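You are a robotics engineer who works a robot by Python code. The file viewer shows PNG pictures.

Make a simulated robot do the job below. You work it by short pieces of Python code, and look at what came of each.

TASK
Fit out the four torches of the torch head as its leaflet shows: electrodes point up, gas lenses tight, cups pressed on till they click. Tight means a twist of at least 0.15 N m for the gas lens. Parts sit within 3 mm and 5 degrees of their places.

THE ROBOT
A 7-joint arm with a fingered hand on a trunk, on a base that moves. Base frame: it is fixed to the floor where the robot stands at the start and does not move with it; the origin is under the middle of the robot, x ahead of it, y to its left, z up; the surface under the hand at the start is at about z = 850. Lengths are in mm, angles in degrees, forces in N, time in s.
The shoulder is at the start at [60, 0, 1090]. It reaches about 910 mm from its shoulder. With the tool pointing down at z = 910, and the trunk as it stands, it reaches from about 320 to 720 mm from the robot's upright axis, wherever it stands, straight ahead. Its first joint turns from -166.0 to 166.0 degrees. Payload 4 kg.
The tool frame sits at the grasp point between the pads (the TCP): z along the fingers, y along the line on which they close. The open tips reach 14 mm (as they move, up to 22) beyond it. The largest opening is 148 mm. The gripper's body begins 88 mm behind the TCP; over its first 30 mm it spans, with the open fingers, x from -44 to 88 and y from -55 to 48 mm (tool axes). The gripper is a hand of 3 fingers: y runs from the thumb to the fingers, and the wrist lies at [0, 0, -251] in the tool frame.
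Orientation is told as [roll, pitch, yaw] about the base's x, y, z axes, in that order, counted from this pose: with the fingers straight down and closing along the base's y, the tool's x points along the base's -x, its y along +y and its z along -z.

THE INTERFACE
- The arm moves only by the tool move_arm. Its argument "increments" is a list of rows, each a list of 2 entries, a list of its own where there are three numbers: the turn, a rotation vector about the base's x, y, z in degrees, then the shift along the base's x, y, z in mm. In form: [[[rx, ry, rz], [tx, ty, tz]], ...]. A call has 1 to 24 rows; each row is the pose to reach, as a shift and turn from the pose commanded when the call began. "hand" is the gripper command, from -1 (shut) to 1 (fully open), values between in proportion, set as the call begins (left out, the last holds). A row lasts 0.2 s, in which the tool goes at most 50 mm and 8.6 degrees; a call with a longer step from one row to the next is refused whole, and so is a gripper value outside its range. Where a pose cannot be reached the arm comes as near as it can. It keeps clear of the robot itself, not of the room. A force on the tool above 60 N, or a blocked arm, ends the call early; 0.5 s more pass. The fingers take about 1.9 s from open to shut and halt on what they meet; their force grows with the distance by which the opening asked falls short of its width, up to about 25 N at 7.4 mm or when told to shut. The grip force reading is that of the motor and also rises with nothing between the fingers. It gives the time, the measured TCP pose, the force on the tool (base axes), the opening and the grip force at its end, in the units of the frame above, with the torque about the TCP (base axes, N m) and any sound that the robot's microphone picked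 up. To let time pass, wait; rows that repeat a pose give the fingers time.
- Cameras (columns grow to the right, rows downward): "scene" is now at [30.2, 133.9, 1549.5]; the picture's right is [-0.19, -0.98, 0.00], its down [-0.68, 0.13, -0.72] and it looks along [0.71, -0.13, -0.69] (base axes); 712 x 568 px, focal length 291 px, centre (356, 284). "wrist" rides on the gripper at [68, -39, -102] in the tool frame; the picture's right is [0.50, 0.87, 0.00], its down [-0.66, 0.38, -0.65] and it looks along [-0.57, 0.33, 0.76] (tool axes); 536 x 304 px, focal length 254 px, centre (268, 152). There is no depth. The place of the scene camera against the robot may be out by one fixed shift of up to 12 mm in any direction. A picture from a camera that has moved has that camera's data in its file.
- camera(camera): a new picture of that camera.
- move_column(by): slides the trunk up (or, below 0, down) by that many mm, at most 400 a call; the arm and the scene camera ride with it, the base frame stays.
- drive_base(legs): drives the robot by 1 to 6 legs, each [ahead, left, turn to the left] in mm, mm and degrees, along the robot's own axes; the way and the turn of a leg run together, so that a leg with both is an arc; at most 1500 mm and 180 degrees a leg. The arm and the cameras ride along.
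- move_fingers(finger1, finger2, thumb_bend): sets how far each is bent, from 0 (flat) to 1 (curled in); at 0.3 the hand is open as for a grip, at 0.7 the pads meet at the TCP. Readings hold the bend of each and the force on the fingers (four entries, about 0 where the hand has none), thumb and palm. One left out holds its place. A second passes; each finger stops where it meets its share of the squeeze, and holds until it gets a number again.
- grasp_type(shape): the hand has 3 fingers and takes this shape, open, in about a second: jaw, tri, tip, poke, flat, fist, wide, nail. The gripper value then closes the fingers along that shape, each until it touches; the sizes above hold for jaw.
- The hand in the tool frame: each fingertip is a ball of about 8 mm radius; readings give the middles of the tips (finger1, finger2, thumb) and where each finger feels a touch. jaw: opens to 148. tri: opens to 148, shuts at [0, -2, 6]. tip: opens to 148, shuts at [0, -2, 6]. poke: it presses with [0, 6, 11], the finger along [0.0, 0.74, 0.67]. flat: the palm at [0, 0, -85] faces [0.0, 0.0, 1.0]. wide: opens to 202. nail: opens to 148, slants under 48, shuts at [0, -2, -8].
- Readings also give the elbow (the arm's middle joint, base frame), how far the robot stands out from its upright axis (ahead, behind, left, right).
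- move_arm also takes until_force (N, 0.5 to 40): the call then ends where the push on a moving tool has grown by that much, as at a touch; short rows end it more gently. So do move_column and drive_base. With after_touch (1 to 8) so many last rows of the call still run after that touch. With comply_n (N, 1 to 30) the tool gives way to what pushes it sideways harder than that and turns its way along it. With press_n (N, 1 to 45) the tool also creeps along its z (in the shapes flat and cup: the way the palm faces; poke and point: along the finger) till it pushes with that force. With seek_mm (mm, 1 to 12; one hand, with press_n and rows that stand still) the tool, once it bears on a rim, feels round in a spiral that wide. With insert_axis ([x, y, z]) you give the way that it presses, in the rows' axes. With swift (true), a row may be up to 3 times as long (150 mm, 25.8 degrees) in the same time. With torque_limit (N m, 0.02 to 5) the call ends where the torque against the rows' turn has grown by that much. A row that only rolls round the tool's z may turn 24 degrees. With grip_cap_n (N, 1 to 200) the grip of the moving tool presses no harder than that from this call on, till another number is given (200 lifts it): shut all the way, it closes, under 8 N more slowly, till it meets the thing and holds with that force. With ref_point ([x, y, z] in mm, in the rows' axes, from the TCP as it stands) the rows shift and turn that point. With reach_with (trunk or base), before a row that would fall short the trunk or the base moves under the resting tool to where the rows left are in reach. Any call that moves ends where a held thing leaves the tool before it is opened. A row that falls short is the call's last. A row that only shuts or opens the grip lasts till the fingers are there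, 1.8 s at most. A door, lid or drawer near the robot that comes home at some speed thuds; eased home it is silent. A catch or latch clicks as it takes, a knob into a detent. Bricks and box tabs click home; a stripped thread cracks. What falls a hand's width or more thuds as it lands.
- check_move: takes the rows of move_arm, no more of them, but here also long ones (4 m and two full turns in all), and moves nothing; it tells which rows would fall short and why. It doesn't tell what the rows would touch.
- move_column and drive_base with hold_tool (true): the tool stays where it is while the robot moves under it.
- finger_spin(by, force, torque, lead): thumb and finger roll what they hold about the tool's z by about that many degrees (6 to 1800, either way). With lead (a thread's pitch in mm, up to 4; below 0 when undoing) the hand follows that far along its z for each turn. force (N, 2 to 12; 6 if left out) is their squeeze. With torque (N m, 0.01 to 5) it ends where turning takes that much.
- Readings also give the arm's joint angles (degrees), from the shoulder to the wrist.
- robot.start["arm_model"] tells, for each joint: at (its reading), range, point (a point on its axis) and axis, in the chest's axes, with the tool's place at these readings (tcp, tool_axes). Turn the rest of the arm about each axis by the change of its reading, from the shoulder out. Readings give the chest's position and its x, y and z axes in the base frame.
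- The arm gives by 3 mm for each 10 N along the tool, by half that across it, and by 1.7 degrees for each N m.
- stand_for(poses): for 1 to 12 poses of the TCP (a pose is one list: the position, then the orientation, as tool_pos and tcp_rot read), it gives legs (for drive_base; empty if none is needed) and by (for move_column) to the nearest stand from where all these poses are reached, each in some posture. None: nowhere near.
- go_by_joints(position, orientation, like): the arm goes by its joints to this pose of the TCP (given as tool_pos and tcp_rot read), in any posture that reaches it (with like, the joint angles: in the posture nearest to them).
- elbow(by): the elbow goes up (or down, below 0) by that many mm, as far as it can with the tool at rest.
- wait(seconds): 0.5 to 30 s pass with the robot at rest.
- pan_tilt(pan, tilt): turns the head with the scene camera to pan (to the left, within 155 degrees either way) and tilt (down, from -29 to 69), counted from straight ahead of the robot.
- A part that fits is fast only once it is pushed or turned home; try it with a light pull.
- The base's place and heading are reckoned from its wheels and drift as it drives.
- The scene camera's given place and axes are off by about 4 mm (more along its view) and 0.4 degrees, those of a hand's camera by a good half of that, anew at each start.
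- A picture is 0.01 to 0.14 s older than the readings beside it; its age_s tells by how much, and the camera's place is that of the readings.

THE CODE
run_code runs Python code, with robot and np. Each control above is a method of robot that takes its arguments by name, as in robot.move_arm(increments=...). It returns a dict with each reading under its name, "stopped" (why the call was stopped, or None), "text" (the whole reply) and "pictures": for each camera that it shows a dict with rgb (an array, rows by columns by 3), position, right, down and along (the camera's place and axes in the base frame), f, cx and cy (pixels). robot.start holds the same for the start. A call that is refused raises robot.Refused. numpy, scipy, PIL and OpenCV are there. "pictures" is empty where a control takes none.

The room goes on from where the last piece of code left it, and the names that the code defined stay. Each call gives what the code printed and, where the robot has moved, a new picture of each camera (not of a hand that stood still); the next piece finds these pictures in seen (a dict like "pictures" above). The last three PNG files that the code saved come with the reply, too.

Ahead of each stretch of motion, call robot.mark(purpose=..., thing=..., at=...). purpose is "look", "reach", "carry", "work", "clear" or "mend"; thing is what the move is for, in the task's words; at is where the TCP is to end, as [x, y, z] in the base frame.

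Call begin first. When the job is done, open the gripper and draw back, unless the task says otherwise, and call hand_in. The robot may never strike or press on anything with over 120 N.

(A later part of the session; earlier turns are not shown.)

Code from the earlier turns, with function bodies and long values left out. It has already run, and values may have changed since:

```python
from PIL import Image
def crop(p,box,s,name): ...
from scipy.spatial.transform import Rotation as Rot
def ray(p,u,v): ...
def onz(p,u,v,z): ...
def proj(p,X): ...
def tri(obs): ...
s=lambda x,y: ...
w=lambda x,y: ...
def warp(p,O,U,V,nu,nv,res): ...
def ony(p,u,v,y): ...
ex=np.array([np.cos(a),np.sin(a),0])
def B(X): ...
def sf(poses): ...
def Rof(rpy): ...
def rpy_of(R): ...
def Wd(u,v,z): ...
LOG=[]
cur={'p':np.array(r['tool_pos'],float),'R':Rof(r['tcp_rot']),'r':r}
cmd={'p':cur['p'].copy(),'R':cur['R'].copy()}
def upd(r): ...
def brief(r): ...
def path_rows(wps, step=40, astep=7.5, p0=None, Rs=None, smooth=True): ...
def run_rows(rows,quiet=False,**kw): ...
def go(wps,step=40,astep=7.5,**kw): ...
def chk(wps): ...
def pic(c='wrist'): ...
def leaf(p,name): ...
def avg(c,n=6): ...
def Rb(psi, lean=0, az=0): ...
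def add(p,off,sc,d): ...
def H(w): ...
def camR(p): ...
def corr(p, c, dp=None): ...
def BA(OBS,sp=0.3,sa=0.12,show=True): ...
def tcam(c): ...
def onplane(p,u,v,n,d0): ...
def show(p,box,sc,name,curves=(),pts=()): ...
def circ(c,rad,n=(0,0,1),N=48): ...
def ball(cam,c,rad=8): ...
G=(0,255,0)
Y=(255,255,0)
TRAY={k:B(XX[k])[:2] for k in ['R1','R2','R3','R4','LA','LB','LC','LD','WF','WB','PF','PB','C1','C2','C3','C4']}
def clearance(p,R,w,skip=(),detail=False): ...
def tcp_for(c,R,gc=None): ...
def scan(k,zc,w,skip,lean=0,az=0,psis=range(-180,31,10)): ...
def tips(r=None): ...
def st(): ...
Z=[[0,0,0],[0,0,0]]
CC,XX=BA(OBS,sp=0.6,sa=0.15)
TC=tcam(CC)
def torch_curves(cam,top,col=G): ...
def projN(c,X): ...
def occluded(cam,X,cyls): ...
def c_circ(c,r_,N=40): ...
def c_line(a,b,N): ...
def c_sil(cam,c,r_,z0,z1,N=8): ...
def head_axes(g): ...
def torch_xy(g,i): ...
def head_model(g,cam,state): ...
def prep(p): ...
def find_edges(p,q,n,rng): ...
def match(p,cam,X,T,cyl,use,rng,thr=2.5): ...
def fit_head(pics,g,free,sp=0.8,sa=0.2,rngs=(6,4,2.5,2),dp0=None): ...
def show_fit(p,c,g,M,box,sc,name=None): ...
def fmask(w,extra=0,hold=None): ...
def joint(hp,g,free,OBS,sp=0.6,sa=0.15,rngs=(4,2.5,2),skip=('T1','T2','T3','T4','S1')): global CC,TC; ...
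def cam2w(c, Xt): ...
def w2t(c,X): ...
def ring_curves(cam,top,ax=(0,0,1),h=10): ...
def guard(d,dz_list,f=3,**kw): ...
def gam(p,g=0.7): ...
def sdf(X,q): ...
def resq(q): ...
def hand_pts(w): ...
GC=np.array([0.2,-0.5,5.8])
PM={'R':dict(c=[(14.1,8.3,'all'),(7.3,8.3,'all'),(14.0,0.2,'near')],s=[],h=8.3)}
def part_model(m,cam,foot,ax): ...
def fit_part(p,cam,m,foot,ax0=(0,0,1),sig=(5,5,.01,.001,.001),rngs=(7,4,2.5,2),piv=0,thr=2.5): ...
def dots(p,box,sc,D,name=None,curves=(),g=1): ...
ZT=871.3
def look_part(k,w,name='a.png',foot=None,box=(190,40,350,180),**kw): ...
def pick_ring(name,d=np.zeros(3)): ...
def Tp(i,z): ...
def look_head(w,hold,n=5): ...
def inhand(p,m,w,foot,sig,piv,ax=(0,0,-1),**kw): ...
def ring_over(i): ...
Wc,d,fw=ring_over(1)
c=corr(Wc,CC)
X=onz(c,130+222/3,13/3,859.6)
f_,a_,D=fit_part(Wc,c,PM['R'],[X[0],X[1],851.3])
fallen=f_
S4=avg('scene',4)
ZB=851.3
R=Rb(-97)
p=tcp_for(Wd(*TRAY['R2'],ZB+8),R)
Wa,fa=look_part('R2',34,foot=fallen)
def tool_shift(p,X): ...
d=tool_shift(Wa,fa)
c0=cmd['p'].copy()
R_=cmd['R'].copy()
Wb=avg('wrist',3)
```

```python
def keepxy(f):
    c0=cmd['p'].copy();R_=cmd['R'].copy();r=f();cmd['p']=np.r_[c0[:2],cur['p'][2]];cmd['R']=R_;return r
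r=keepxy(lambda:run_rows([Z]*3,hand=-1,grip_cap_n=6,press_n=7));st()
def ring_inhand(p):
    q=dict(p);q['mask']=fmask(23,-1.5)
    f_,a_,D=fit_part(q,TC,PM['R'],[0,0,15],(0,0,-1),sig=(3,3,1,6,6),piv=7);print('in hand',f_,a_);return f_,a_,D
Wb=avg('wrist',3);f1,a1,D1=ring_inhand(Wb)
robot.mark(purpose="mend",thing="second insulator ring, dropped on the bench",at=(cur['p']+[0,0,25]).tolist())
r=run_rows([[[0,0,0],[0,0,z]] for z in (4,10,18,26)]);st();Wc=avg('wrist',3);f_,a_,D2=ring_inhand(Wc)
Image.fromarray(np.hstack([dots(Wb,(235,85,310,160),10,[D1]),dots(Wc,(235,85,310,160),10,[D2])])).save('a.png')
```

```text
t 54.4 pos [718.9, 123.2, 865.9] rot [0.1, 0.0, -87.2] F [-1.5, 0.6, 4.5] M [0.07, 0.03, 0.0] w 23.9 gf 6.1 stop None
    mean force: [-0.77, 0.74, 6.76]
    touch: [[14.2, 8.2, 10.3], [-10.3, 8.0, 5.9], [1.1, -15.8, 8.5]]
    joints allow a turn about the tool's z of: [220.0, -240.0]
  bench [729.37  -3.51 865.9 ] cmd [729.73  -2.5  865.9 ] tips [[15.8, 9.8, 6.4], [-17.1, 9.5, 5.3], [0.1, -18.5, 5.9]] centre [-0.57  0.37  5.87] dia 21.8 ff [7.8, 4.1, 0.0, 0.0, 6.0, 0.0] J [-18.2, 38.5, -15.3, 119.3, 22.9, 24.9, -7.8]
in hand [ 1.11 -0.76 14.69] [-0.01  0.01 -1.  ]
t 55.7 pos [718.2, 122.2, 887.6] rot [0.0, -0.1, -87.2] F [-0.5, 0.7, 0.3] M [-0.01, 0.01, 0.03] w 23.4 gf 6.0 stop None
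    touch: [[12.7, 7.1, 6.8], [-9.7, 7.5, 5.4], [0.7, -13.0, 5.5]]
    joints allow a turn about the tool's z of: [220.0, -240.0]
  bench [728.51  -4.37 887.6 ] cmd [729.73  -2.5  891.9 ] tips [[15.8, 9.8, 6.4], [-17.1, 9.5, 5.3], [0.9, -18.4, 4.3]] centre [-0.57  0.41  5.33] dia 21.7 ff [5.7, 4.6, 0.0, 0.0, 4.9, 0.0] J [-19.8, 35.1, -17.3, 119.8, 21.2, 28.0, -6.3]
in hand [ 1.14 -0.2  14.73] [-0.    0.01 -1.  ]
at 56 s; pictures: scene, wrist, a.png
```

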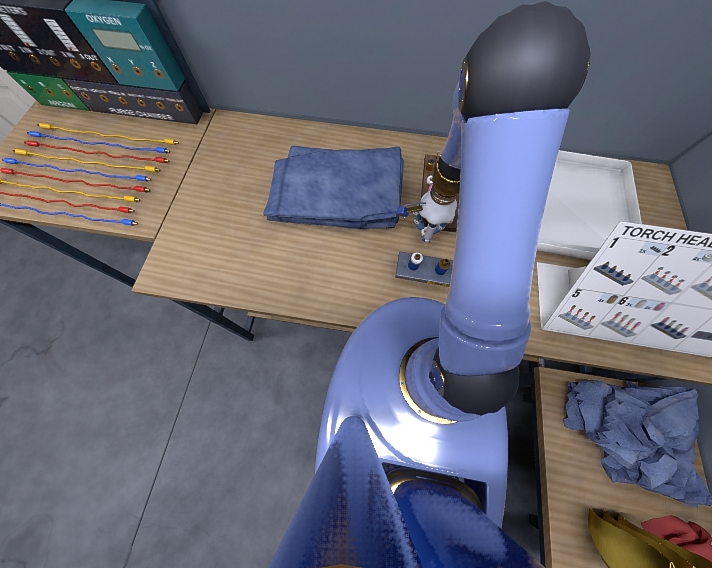

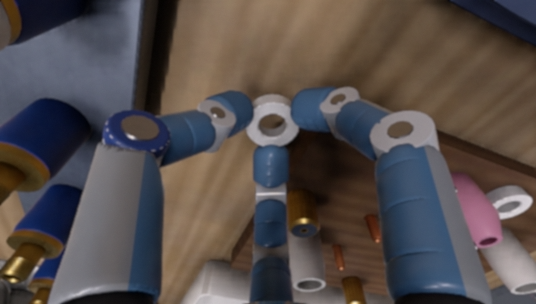

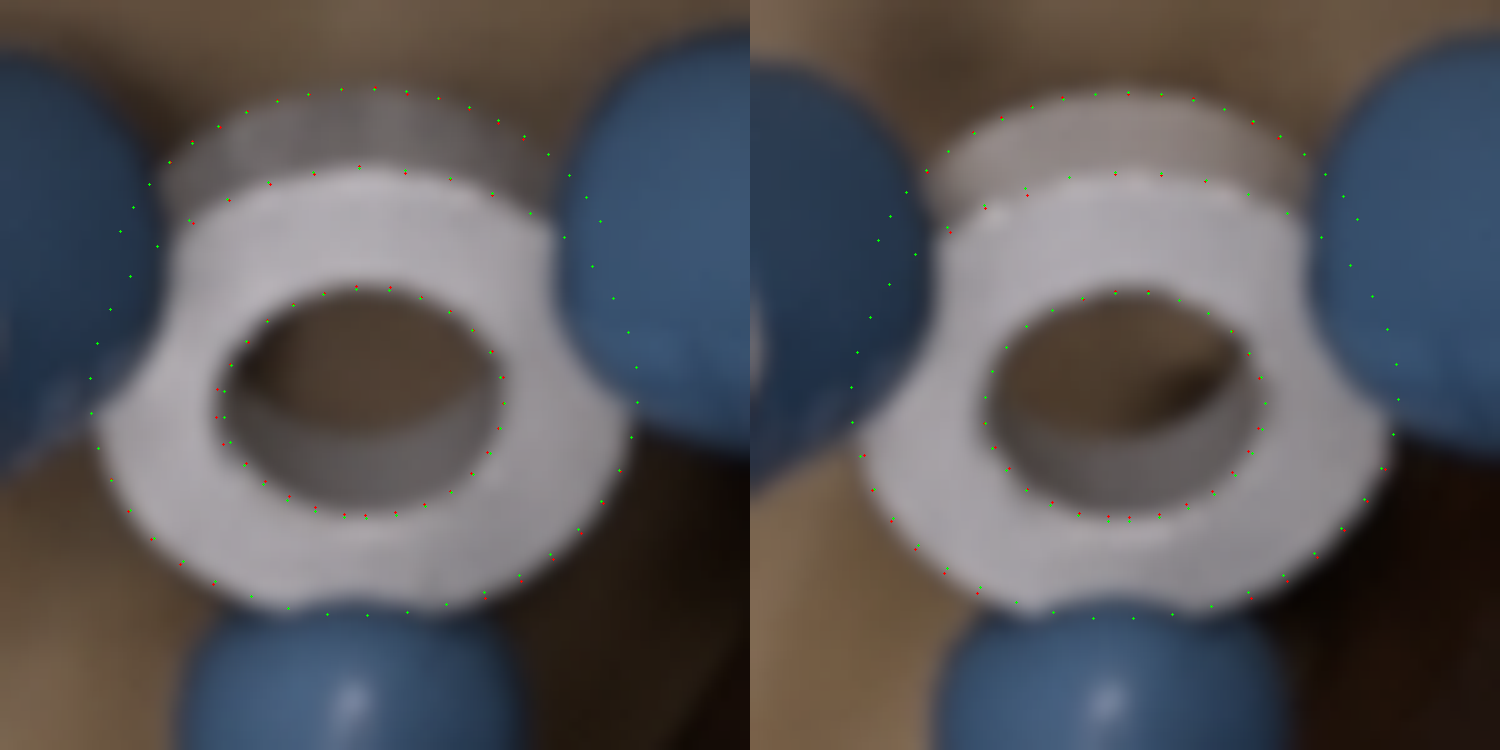

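```python
def sync(p=None,k=1.0):
    m=cur['p'].copy()
    if p is not None: m=0.5*m+0.5*cam2w(corr(p,CC),[0,0,0])
    cmd['p']=cmd['p']+k*(m-cmd['p'])
sync(Wc)
R=Rb(-125);p=tcp_for(Tp(1,938),R,f_)
robot.mark(purpose="carry",thing="second insulator ring",at=(p-[0,0,26]).tolist())
r=go([(cmd['p']+[0,0,40]-5*ex,Rb(-101)),(Wd(680,-25,962),Rb(-113)),(p+[0,0,8],R),(p,R)],step=26,astep=5);st()
if r['stopped'] is None: Wc,d,fw=ring_over(1)
```

```text
t 57.7 pos [622.7, 59.1, 953.7] rot [0.2, -0.1, -115.1] F [0.7, 0.1, -0.2] M [-0.01, 0.01, 0.0] w 24.3 gf 6.2 stop None
    touch: [[11.7, 6.7, 6.5], [-9.9, 8.4, 5.9], [1.0, -12.7, 6.0]]
    joints allow a turn about the tool's z of: [200.0, -270.0]
  bench [623.5  -49.93 953.7 ] cmd [622.5  -51.29 952.73] tips [[15.8, 9.8, 6.4], [-17.1, 9.5, 5.3], [0.9, -18.4, 4.3]] centre [-0.57  0.41  5.33] dia 21.7 ff [6.2, 4.5, 0.0, 0.1, 5.2, 0.1] J [-28.3, 14.0, -32.6, 140.6, 15.5, 28.3, 17.9]
head fit dp [ 0.93 -0.03 -1.22  0.02  0.16  0.02] n 136 tool [624.14 -50.16 952.9 ]
foot in tool [ 1.74 -0.76 13.62] [-0.02  0.01 -1.  ] foot [624.53 -48.34 939.28] top [624.49 -48.49 947.27] torch [623.   -50.24 931.97] shift [-1.52 -1.85  0.  ]
at 58 s; pictures: scene, wrist, b.png, a.png
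```

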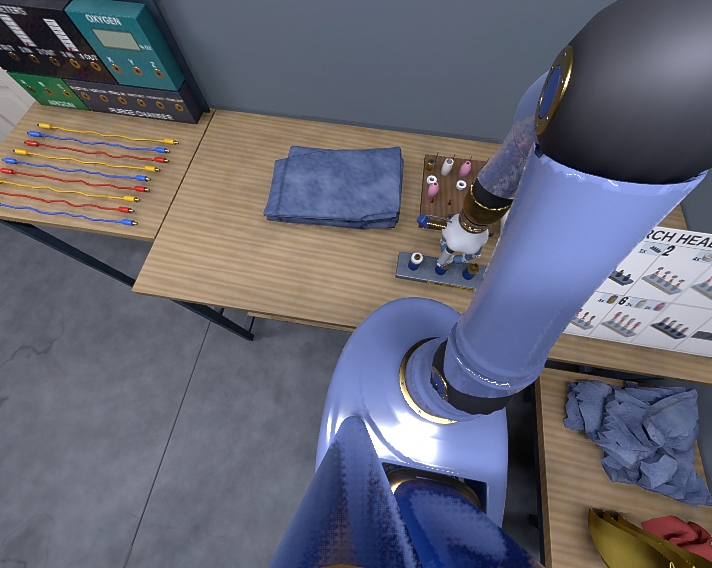

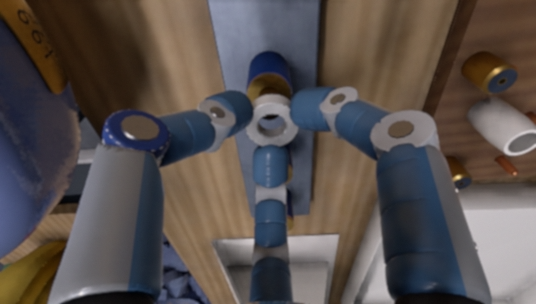

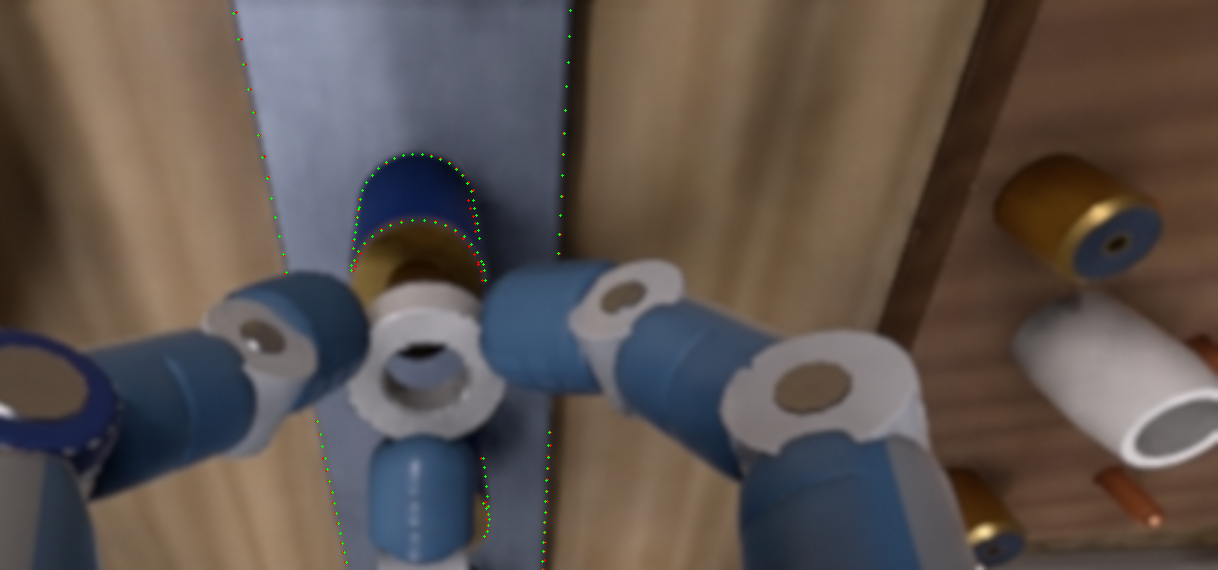

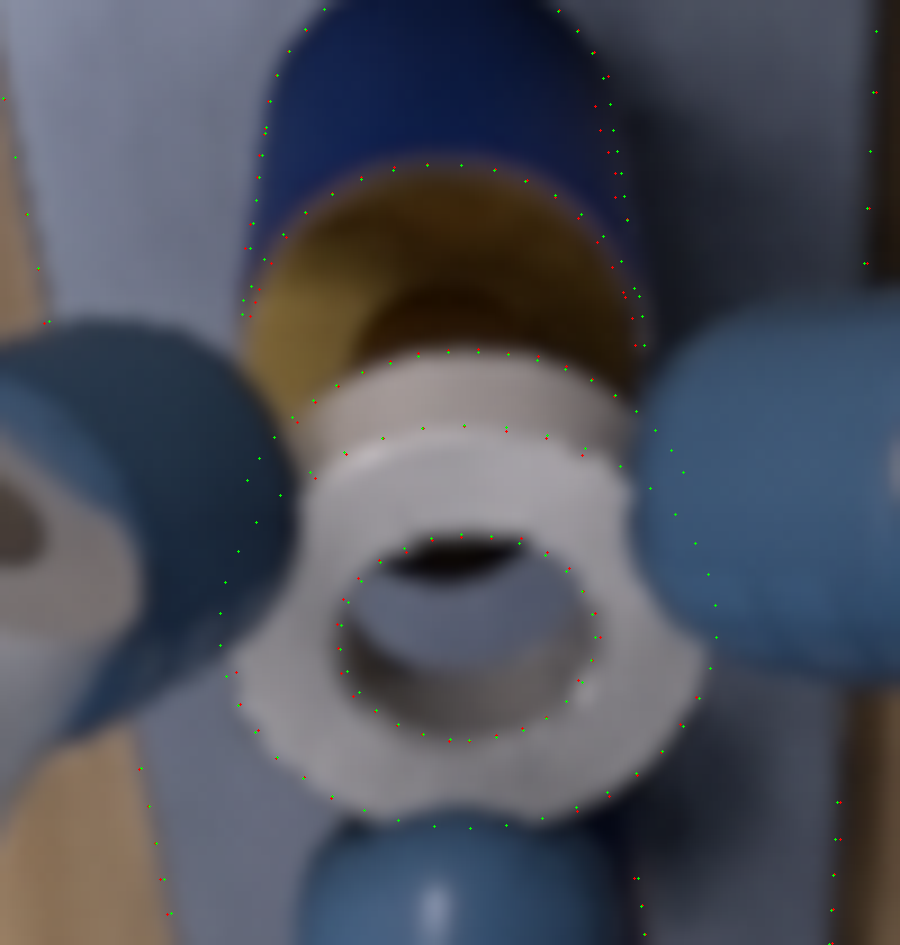

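```python
def seat_ring(name,d,h):
    robot.mark(purpose="carry",thing=name,at=[*(cmd['p']+d)[:2],926])
    zs=[1.5,h-2.5,h-1,h+.5,h+2,h+5,h+9,h+13,h+16,h+18,h+19.5,h+21,h+22.5]
    r=guard(d,zs,3);st();p=avg('wrist',3);show(p,(210,50,350,180),6,'a.png');return r
r=seat_ring('second insulator ring',Wd(-1.5,-1.2,0),6.2)
```

```text
t 61.0 pos [621.2, 57.4, 926.5] rot [0.2, -0.2, -115.1] F [-0.2, -0.2, 1.7] M [0.0, 0.0, -0.01] w 24.4 gf 6.2 stop stopped in row 13: the force on the tool changed by as much as was asked; the commanded pose now lies on the row's line, as far along as the tool got
    touch: [[12.1, 6.5, 5.7], [-9.6, 8.3, 6.0], [1.1, -13.5, 5.9]]
    joints allow a turn about the tool's z of: [200.0, -270.0]
    stopped in row 13: the force on the tool changed by as much as was asked; the commanded pose now lies on the row's line, as far along as the tool got
  bench [621.73 -51.34 926.5 ] cmd [621.   -52.49 926.5 ] tips [[17.0, 9.6, 5.2], [-17.1, 9.5, 5.3], [0.0, -19.3, 6.5]] centre [-0.02  0.16  5.67] dia 22.9 ff [6.8, 4.9, 0.0, 0.0, 5.4, 0.0] J [-23.3, 18.8, -27.8, 141.6, 21.8, 23.1, 11.5]
at 61 s; pictures: scene, wrist, a.png
```

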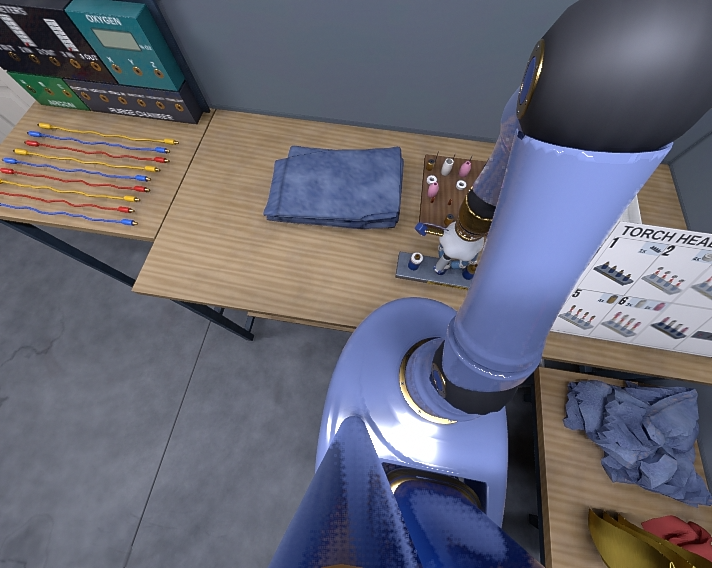

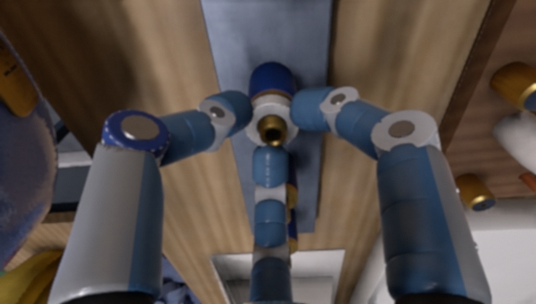

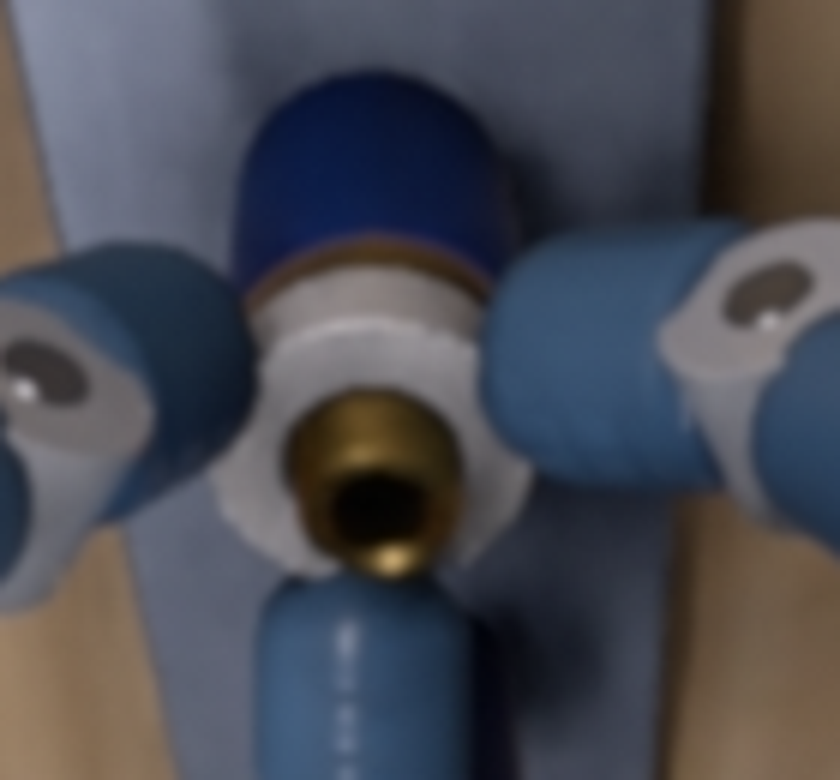

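```python
def release(name,w,up=0):
    robot.mark(purpose="clear",thing=name,at=(cmd['p']+[0,0,35]).tolist())
    r=run_rows([Z],hand=H(w),quiet=True)
def hover(k,psi,zc,zh,w,name,lean=0,az=0,ztr=968,rise=None):
    R=Rb(psi,lean,az);p=tcp_for(Wd(*TRAY[k],zc),R);ph=p.copy();ph[2]=zh
    robot.mark(purpose="reach",thing=name,at=p.tolist())
    a=cmd['p'].copy();a[2]=max(a[2],ztr-8 if rise is None else rise);v=ph-a;v[2]=0;v/=np.linalg.norm(v)
    sl=lambda t:Rot.from_rotvec(t*Rot.from_matrix(R@cmd['R'].T).as_rotvec()).as_matrix()@cmd['R']
    b=a+v*25;b[2]=max(ztr,a[2]);c=ph-v*25;c[2]=max(ztr-5,zh+8)
    wps=([(a,cmd['R'])] if a[2]>cmd['p'][2]+1 else [])+[(b,sl(.1)),(c,sl(.92)),(ph,R)]
    r=go(wps,step=34,hand=H(w));st();return r
release('second insulator ring',34);STATE=[1,1,0,0];TRAY.pop('R2')
r=hover('R3',-80,ZT+8,936,34,'third insulator ring')
Wa,fa=look_part('R3',34)
```

```text
t 65.0 pos [914.0, 66.0, 936.3] rot [0.0, 0.2, -70.0] F [-0.1, 0.6, 0.9] M [0.0, -0.03, 0.03] w 34.2 gf 0.1 stop None
    joints allow a turn about the tool's z of: [220.0, -180.0]
  bench [911.58 -93.72 936.3 ] cmd [911.38 -92.17 936.  ] tips [[20.4, 12.2, 5.9], [-21.3, 11.7, 5.3], [-0.4, -24.1, 5.7]] centre [-0.31 -0.04  5.63] dia 32.1 ff [0.0, 0.1, 0.1, 0.1, 0.1, 0.0] J [-3.1, 52.7, -15.3, 71.3, 14.6, 57.9, -24.3]
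R3 seen at [910.6  -91.93 871.3 ] map [910.85 -92.06] in tool [ 1.74 -0.51 63.4 ] tool by camera [911.18 -93.85 934.7 ]
at 65 s; pictures: scene, wrist, a.png
```

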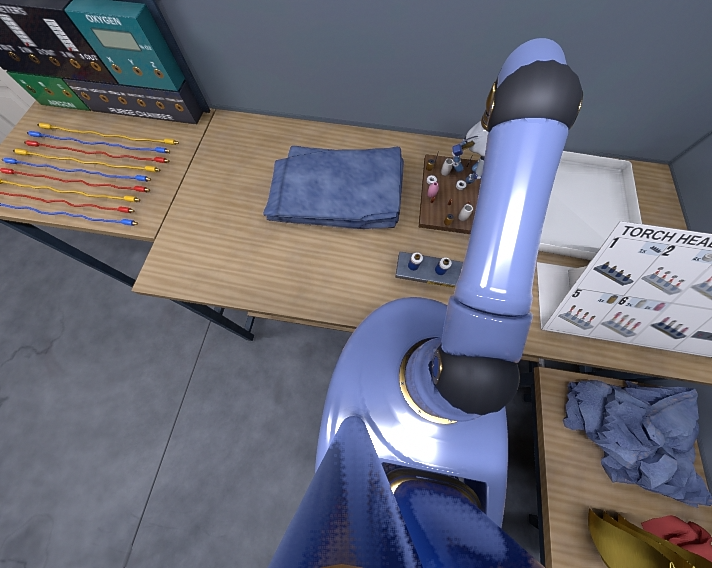

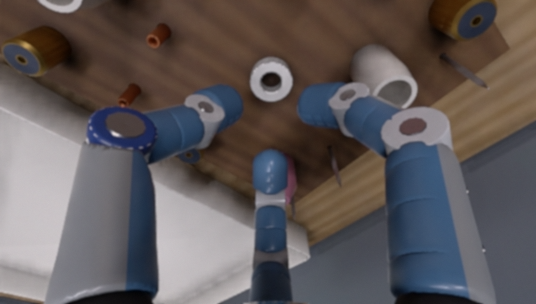

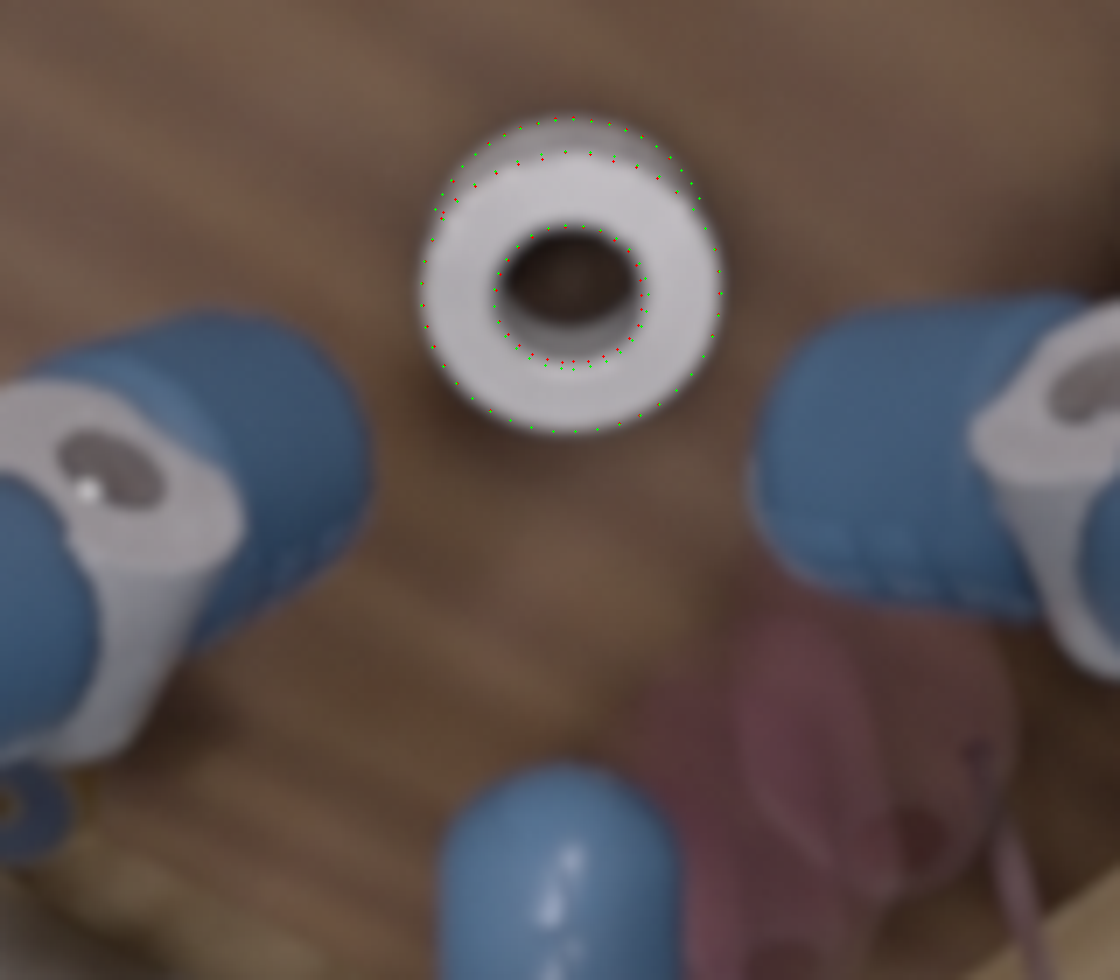

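```python
import time
p1=pic();time.sleep(1);p2=pic();S5=avg('scene',3)
show(gam(p2,.8),(150,60,450,290),5,'a.png');show(S5,(400,130,500,250),8,'b.png')
print(np.abs(np.asarray(p1['rgb'],float)-p2['rgb']).mean(2)[120:260,260:380].max())
print(LOG[-1]['text'])
```

```text
13.0
time: 65.0
tool_pos: [914.0, 66.0, 936.3]
tcp_rot: [0.0, 0.2, -70.0]
contact_force: [-0.1, 0.6, 0.9]
moment: [0.0, -0.03, 0.03]
grip_width: 34.2
finger_force: 0.1
shape: tip
bend: [0.61, 0.61, 0.61]
finger forces: [0.0, 0.1, 0.1, 0.1, 0.1, 0.0]
fingertips: [[20.4, 12.2, 5.9], [-21.3, 11.7, 5.3], [-0.4, -24.1, 5.7]]
joint angles: [-3.1, 52.7, -15.3, 71.3, 14.6, 57.9, -24.3]
elbow: [621.1, 77.3, 1326.9]
joints allow a turn about the tool's z of: [220.0, -180.0]
trunk travel left (down, up): [-588.0, 2.0]
robot x, y, heading: [280.1, 11.8, 10.1]
stands out: [685.0, 323.0, 339.0, 275.0]
chest position: [278.2, 11.1, 1152.8]
chest axes: [[0.9849, 0.1734, 0.0001], [-0.1734, 0.9849, -0.0001], [-0.0001, 0.0, 1.0]]
head pan, tilt: [10.0, 68.7]
at 65 s; pictures: a.png, b.png
```

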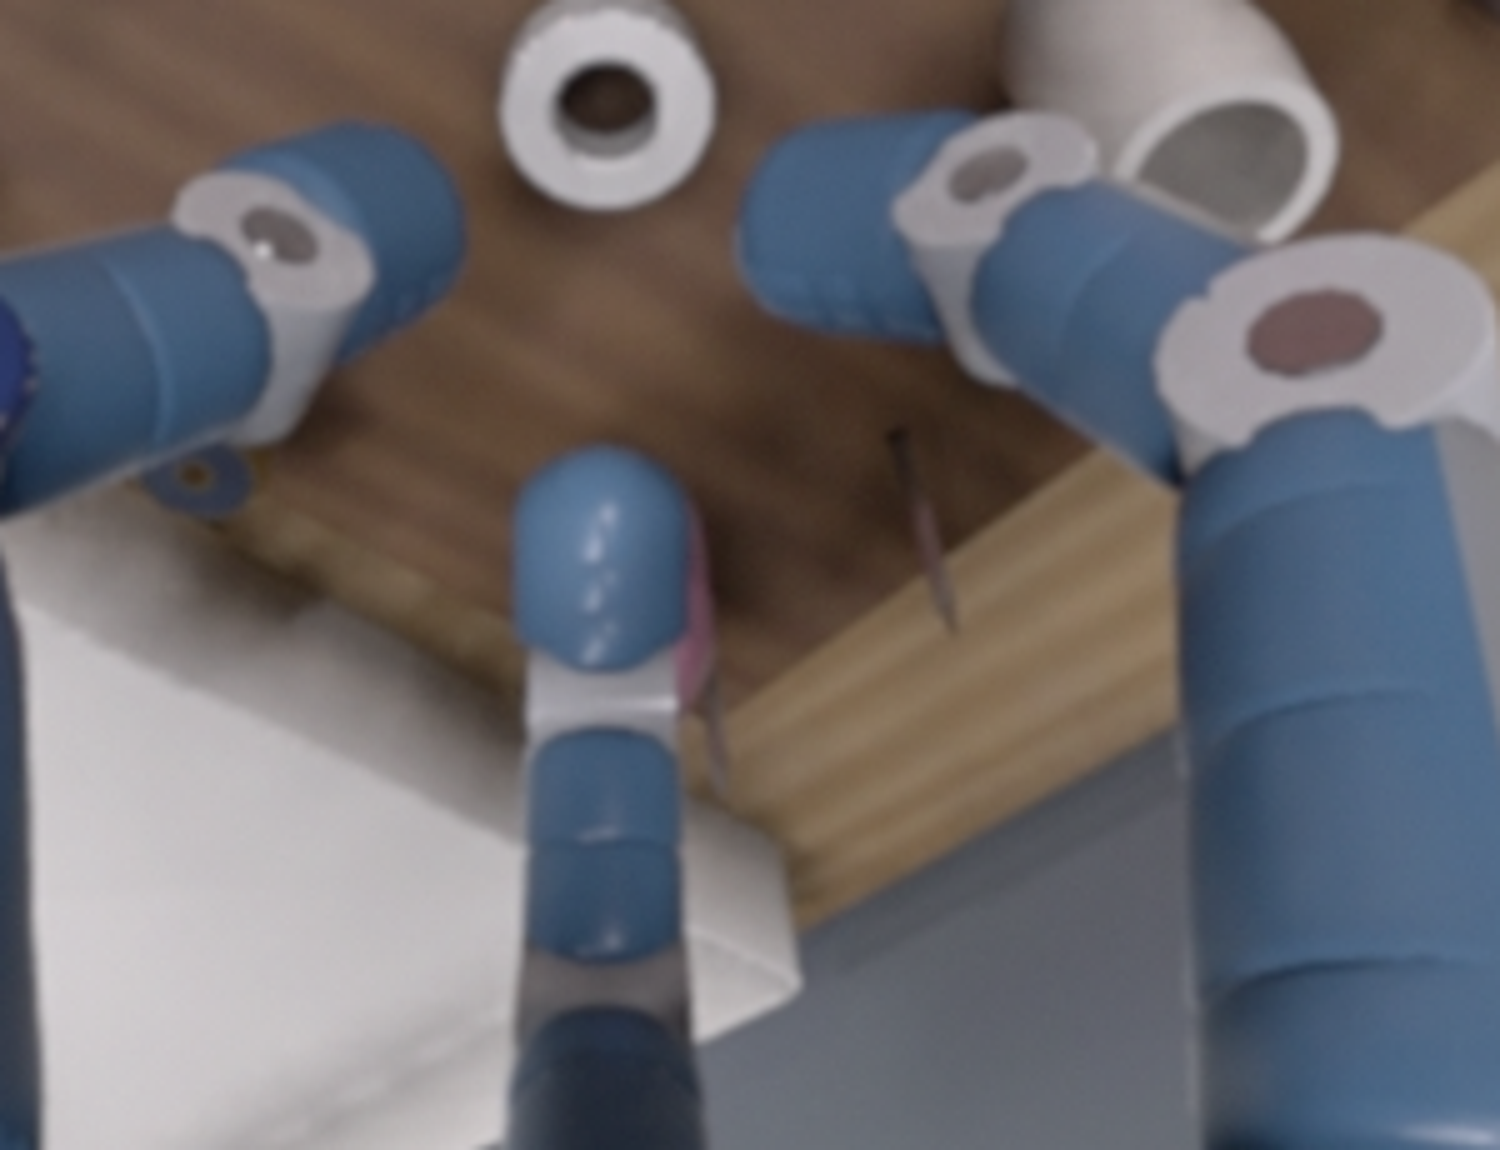

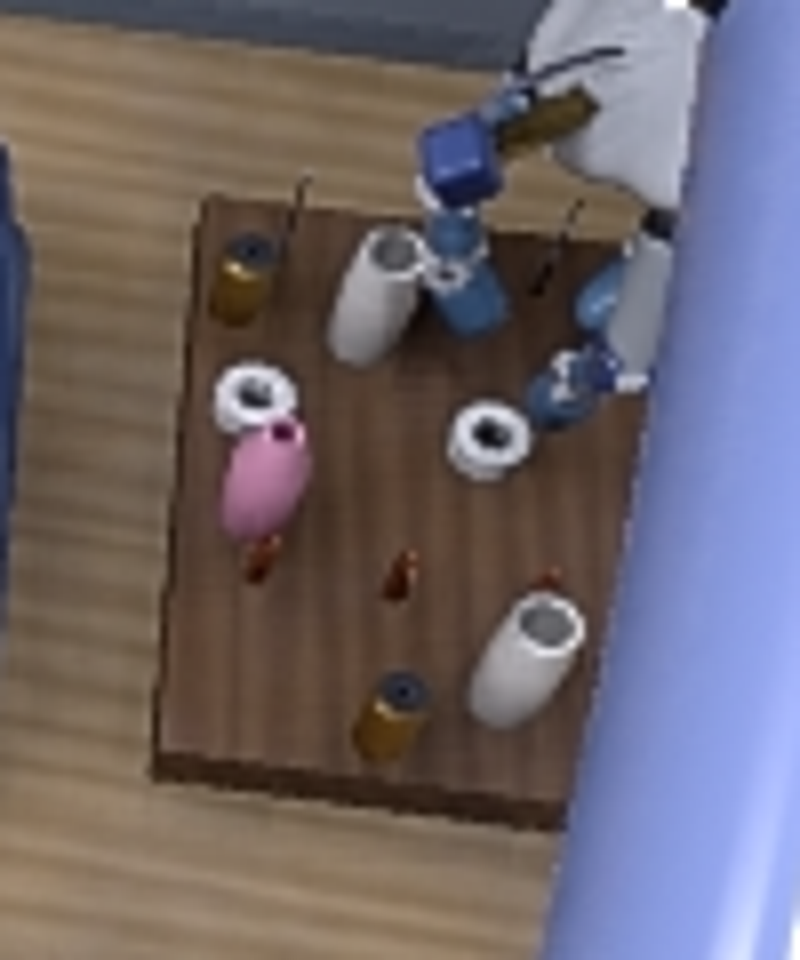

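```python
c=Wa['cam']
for u,v in[(289,162),(293,182),(288,200)]: print(B(onz(c,u,v,885)))
cv=[(c,circ(Wd(*TRAY['PB'],914.5),7),G),(c,circ(Wd(*TRAY['PB'],ZT),13),G)]+[(c,np.array([Wd(*TRAY[k],ZT),Wd(*TRAY[k],918)]),Y) for k in('E1','E2','E3','E4')]
show(gam(Wa,.6),(230,110,380,240),9,'a.png',cv)
print(clearance(cur['p'],cur['R'],34,['R3']))
```

```text
[ 965.11 -133.78  885.  ]
[ 984.39 -149.23  885.  ]
[ 998.15 -170.51  885.  ]
(19.1, 'PB')
at 65 s; pictures: a.png
```

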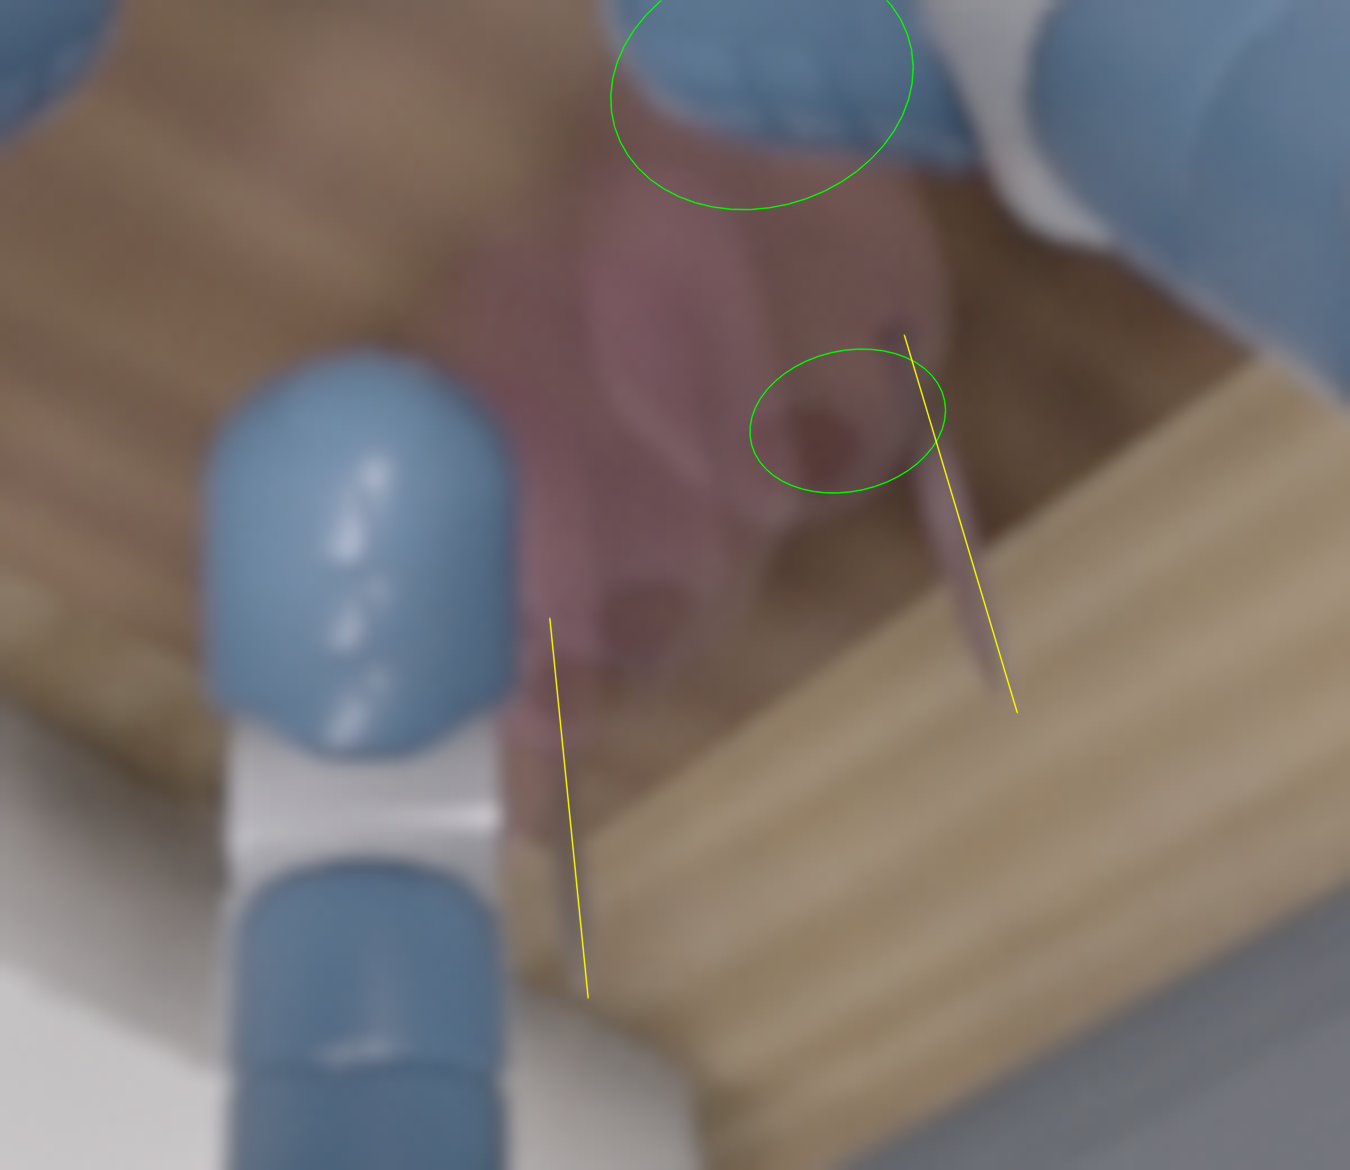

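```python
def path_rows(wps,step=40,astep=7.5,p0=None,Rs=None,acc=0.3,dec=0.22):
    p0=cmd['p'] if p0 is None else p0; Rs=cmd['R'] if Rs is None else Rs
    P=[p0]+[np.array(w[0],float) for w in wps];Q=[Rs]+[w[1] for w in wps];pts=[p0];rv=[np.zeros(3)];s=[0.]
    for i in range(len(P)-1):
        d=Rot.from_matrix(Q[i+1]@Q[i].T).as_rotvec()
        n=max(np.linalg.norm(P[i+1]-P[i])/step,np.degrees(np.linalg.norm(d))/astep,1e-4);m=max(2,int(n*10));s0=s[-1]
        for k in range(1,m+1):
            pts.append(P[i]+(P[i+1]-P[i])*k/m);s.append(s0+n*k/m)
            rv.append(Rot.from_matrix(Rot.from_rotvec(d*k/m).as_matrix()@Q[i]@Rs.T).as_rotvec(degrees=True))
    L=s[-1];N=2
    while True:
        k=np.arange(N);v=np.minimum(np.minimum(acc*(k+1),dec*(N-k-0.55)),1)
        if v.sum()>=L: break
        N+=1
    t=np.cumsum(v)/v.sum()*L;A=np.c_[np.array(rv),np.array(pts)-p0]
    O_=np.array([np.interp(t,s,A[:,j]) for j in range(6)]).T
    return [[o[:3].tolist(),o[3:].tolist()] for o in O_]
def go(wps,step=40,astep=7.8,**kw):
    rows=path_rows(wps,step,astep)
    if len(rows)>24: raise ValueError('too many rows %d'%len(rows))
    return run_rows(rows,**kw)
def by(d,step=30,**kw): return go([(cmd['p']+np.array(d,float),cmd['R'])],step=step,**kw)
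def pick_ring(name,p,foot):
    d=tool_shift(p,foot);h=w2t(p['cam'],foot)[2]-15.3
    robot.mark(purpose="reach",thing=name,at=(cmd['p']+d-[0,0,h]).tolist())
    go([(cmd['p']+d-[0,0,8],cmd['R']),(cmd['p']+d-[0,0,h-2.5],cmd['R'])],step=16,quiet=True)
    r=keepxy(lambda:run_rows([Z]*6,press_n=7));st()
    assert min(r['finger forces'][i] for i in(0,1,4))>0.3
    r=keepxy(lambda:run_rows([Z]*3,hand=-1,grip_cap_n=6,press_n=7));st()
    cmd['p'][2]-=3
    return r
print([round(x[1][2],1) for x in path_rows([(cmd['p']+[0,0,-200],cmd['R'])],34)])
r=pick_ring('third insulator ring',Wa,fa)
Wb=avg('wrist',3)
robot.mark(purpose="carry",thing="third insulator ring",at=Tp(2,926).tolist())
r=by([0,0,70],step=20);st();Wc=avg('wrist',3);sync(Wc);f_,a_,D2=ring_inhand(Wc)
show(gam(Wb,.8),(150,60,450,290),4,'a.png');show(gam(Wc,.8),(150,60,450,290),4,'b.png');
```

```text
[-9.2, -27.7, -55.4, -86.2, -117.0, -147.2, -170.5, -187.1, -197.0, -200.0]
t 68.8 pos [913.5, 69.1, 885.0] rot [0.2, 0.2, -70.0] F [-1.8, 0.2, 8.1] M [-0.04, 0.1, -0.03] w 32.9 gf 0.0 stop None
    mean force: [-0.2, 0.08, 4.53]
    touch: [[19.9, 11.3, 15.2], [-20.2, 10.6, 14.7], [-2.1, -26.0, 15.0]]
    joints allow a turn about the tool's z of: [220.0, -180.0]
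  bench [911.62 -90.58 885.  ] cmd [911.11 -90.66 885.  ] tips [[20.4, 12.2, 5.9], [-21.4, 11.2, 5.9], [-0.5, -24.2, 6.1]] centre [-0.22 -0.16  5.97] dia 32.1 ff [1.4, 1.9, 0.1, 0.0, 4.9, 0.1] J [-3.8, 57.7, -15.9, 71.8, 17.2, 52.7, -25.5]
t 69.9 pos [912.7, 68.0, 884.0] rot [0.1, 0.1, -70.1] F [-2.2, -0.1, 5.9] M [-0.12, 0.14, 0.02] w 25.8 gf 5.7 stop None
    mean force: [-1.56, -0.32, 6.73]
    touch: [[12.4, 4.3, 5.7], [-12.1, 4.4, 5.8], [0.4, -18.3, 9.5]]
    joints allow a turn about the tool's z of: [220.0, -180.0]
  bench [910.64 -91.52 884.  ] cmd [911.11 -90.66 884.  ] tips [[15.8, 8.6, 4.9], [-15.0, 9.8, 4.6], [0.0, -20.4, 5.0]] centre [-0.02 -1.58  4.83] dia 21.6 ff [4.7, 4.5, 0.0, 0.1, 11.0, 0.0] J [-3.7, 57.8, -15.9, 71.6, 17.2, 52.9, -25.4]
t 71.8 pos [913.5, 68.4, 951.8] rot [0.4, 0.2, -70.1] F [0.4, -1.2, 0.0] M [-0.01, -0.01, -0.01] w 25.2 gf 6.4 stop None
    touch: [[12.3, 6.6, 5.3], [-13.1, 5.6, 6.2], [-0.2, -13.3, 6.3]]
    joints allow a turn about the tool's z of: [220.0, -180.0]
  bench [911.5  -91.27 951.8 ] cmd [911.11 -90.66 951.  ] tips [[15.7, 10.4, 5.4], [-16.8, 9.5, 5.5], [-0.4, -18.7, 4.9]] centre [-0.28  0.24  5.27] dia 21.9 ff [4.3, 4.3, 0.0, 0.0, 5.0, 0.0] J [-4.2, 51.1, -16.8, 71.5, 15.5, 59.3, -24.4]
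in hand [-0.32 -1.1  13.92] [ 0.    0.01 -1.  ]
at 72 s; pictures: scene, wrist, a.png, b.png
```

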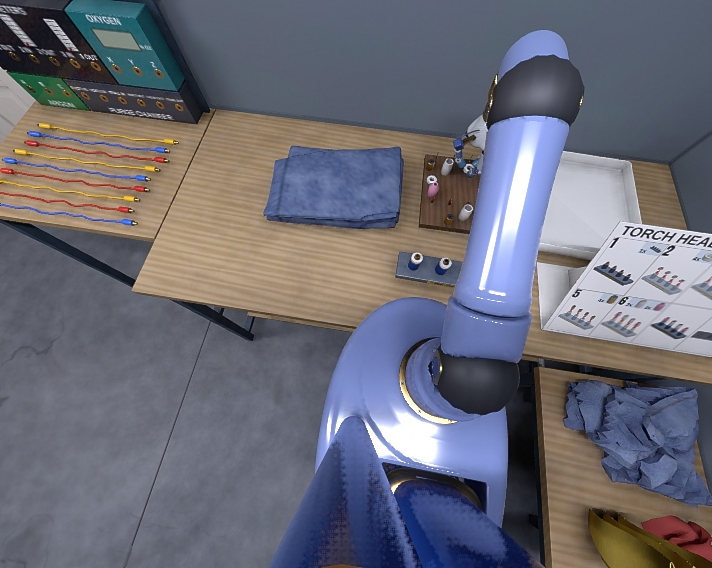

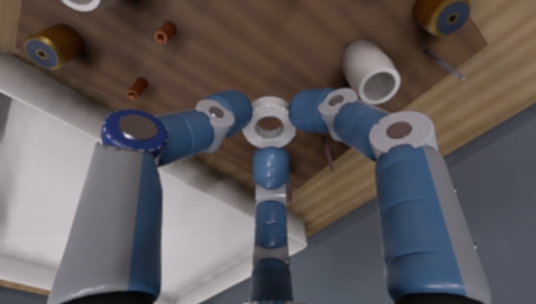

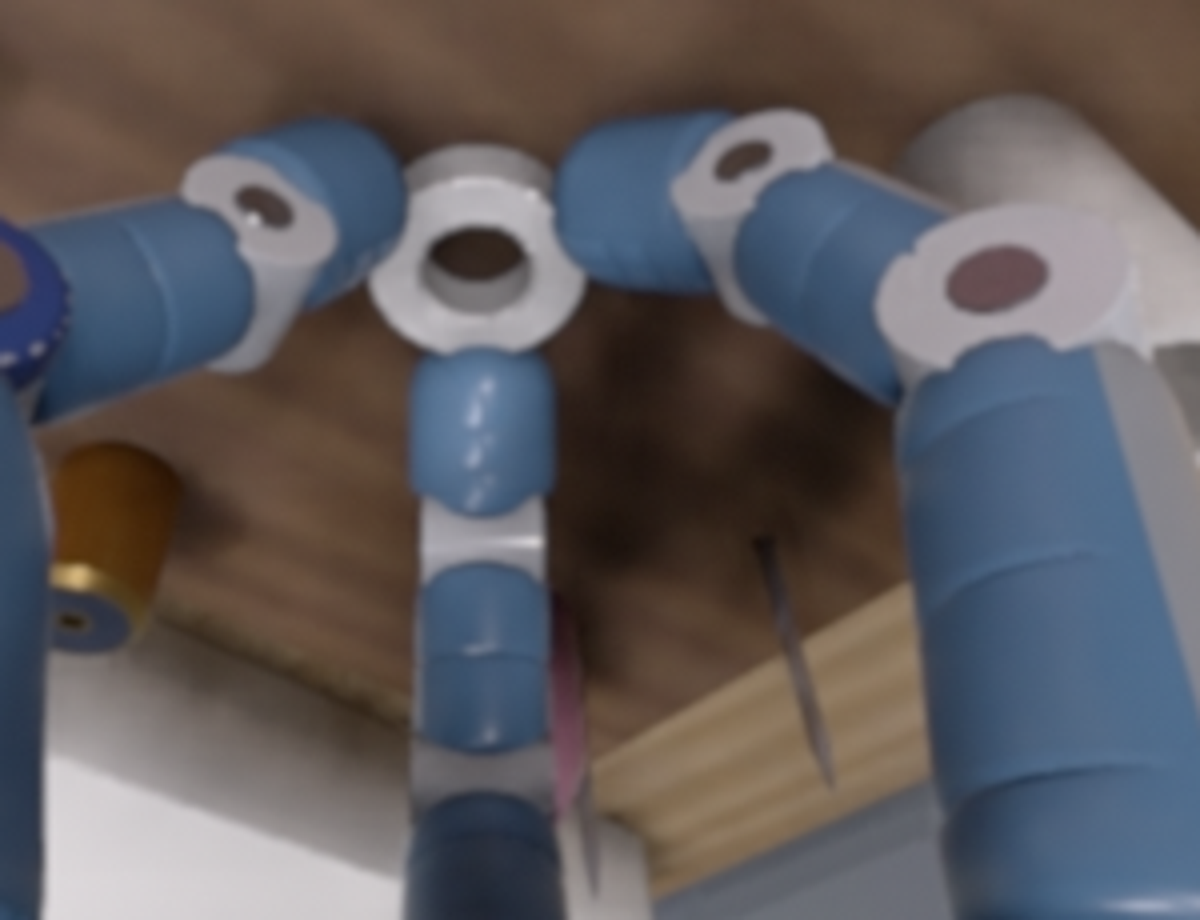

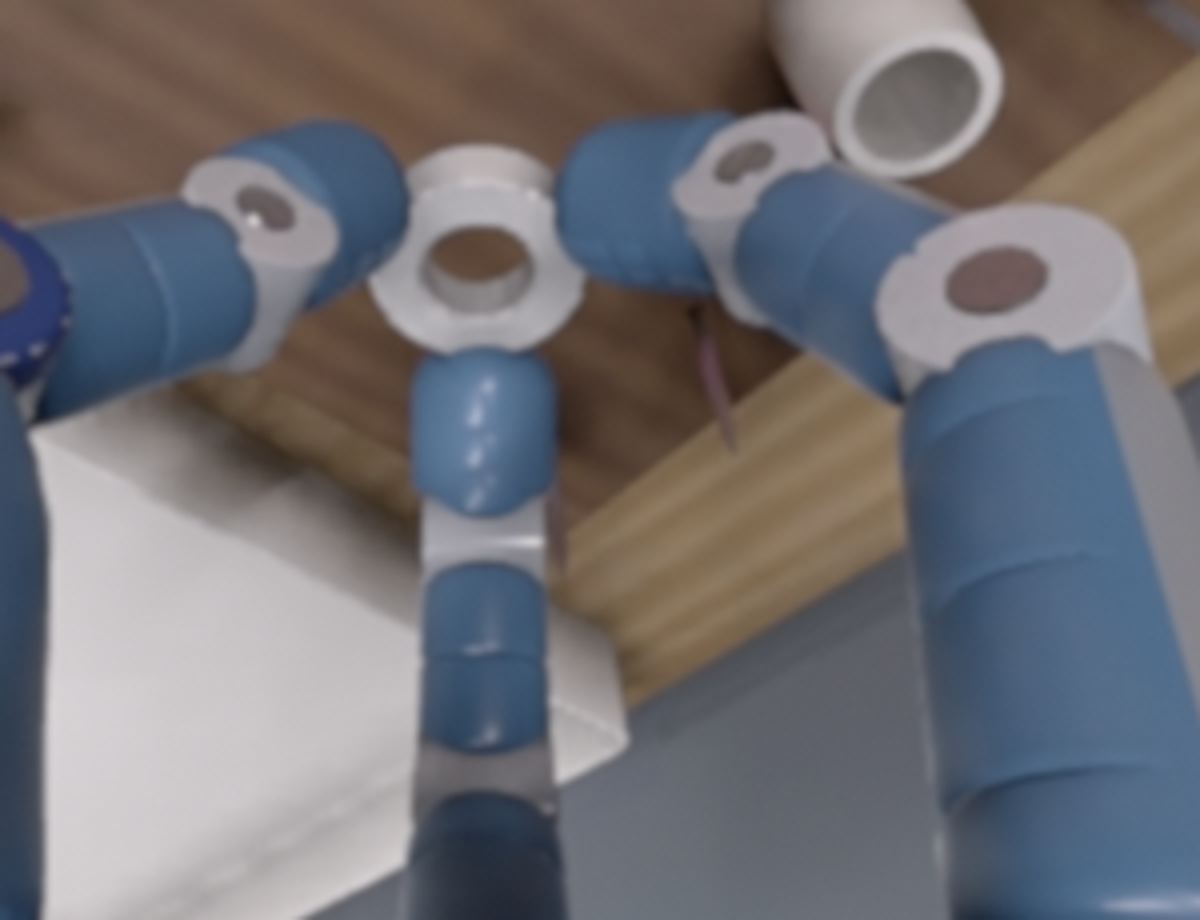

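```python
TRAY.pop('R3')
def carry(i,psi,foot,zf,name,ztr=972,step=32,zend=926,R=None):
    R=Rb(psi) if R is None else R;p=tcp_for(Tp(i,zf),R,foot)
    robot.mark(purpose="carry",thing=name,at=[p[0],p[1],zend])
    a=cmd['p'].copy();v=p-a;v[2]=0;v/=np.linalg.norm(v)
    sl=lambda t:Rot.from_rotvec(t*Rot.from_matrix(R@cmd['R'].T).as_rotvec()).as_matrix()@cmd['R']
    b=a+v*30;b[2]=max(ztr,a[2]);c=p-v*14;c[2]=max(ztr,p[2]+14)
    r=go([(b,sl(.1)),(c,sl(.97)),(p+[0,0,8],R),(p,R)],step=step);st();return r
r=carry(2,-150,f_,939,'third insulator ring')
S5=avg('scene',3);show(S5,(410,140,520,240),8,'c.png')
if r['stopped'] is None: Wc,d,fw=ring_over(2)
```

```text
t 75.1 pos [634.7, -12.8, 951.7] rot [-0.1, 0.3, -140.1] F [0.1, 0.0, 0.4] M [-0.04, 0.03, -0.02] w 24.7 gf 5.6 stop None
    touch: [[12.0, 4.2, 6.0], [-12.9, 5.2, 6.0], [-0.4, -14.2, 5.8]]
    joints allow a turn about the tool's z of: [190.0, -280.0]
  bench [ 622.83 -122.82  951.7 ] cmd [ 623.03 -122.86  952.92] tips [[15.6, 9.2, 4.9], [-17.5, 8.5, 4.7], [-0.3, -19.5, 5.5]] centre [-0.75 -0.5   5.03] dia 22.0 ff [4.5, 4.4, 0.0, 0.0, 5.6, 0.0] J [-18.9, 17.0, -38.6, 138.6, 22.2, 29.7, 22.1]
head fit dp [ 0.52  0.51 -0.03 -0.01  0.04  0.13] n 116 tool [ 623.48 -122.61  952.85]
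foot in tool [-0.22 -1.47 14.3 ] [-0.01  0.   -1.  ] foot [ 622.59 -121.41  938.55] top [ 622.54 -121.47  946.55] torch [ 622.21 -122.06  931.97] shift [-0.36 -0.63  0.  ]
at 75 s; pictures: scene, wrist, c.png, b.png, a.png
```

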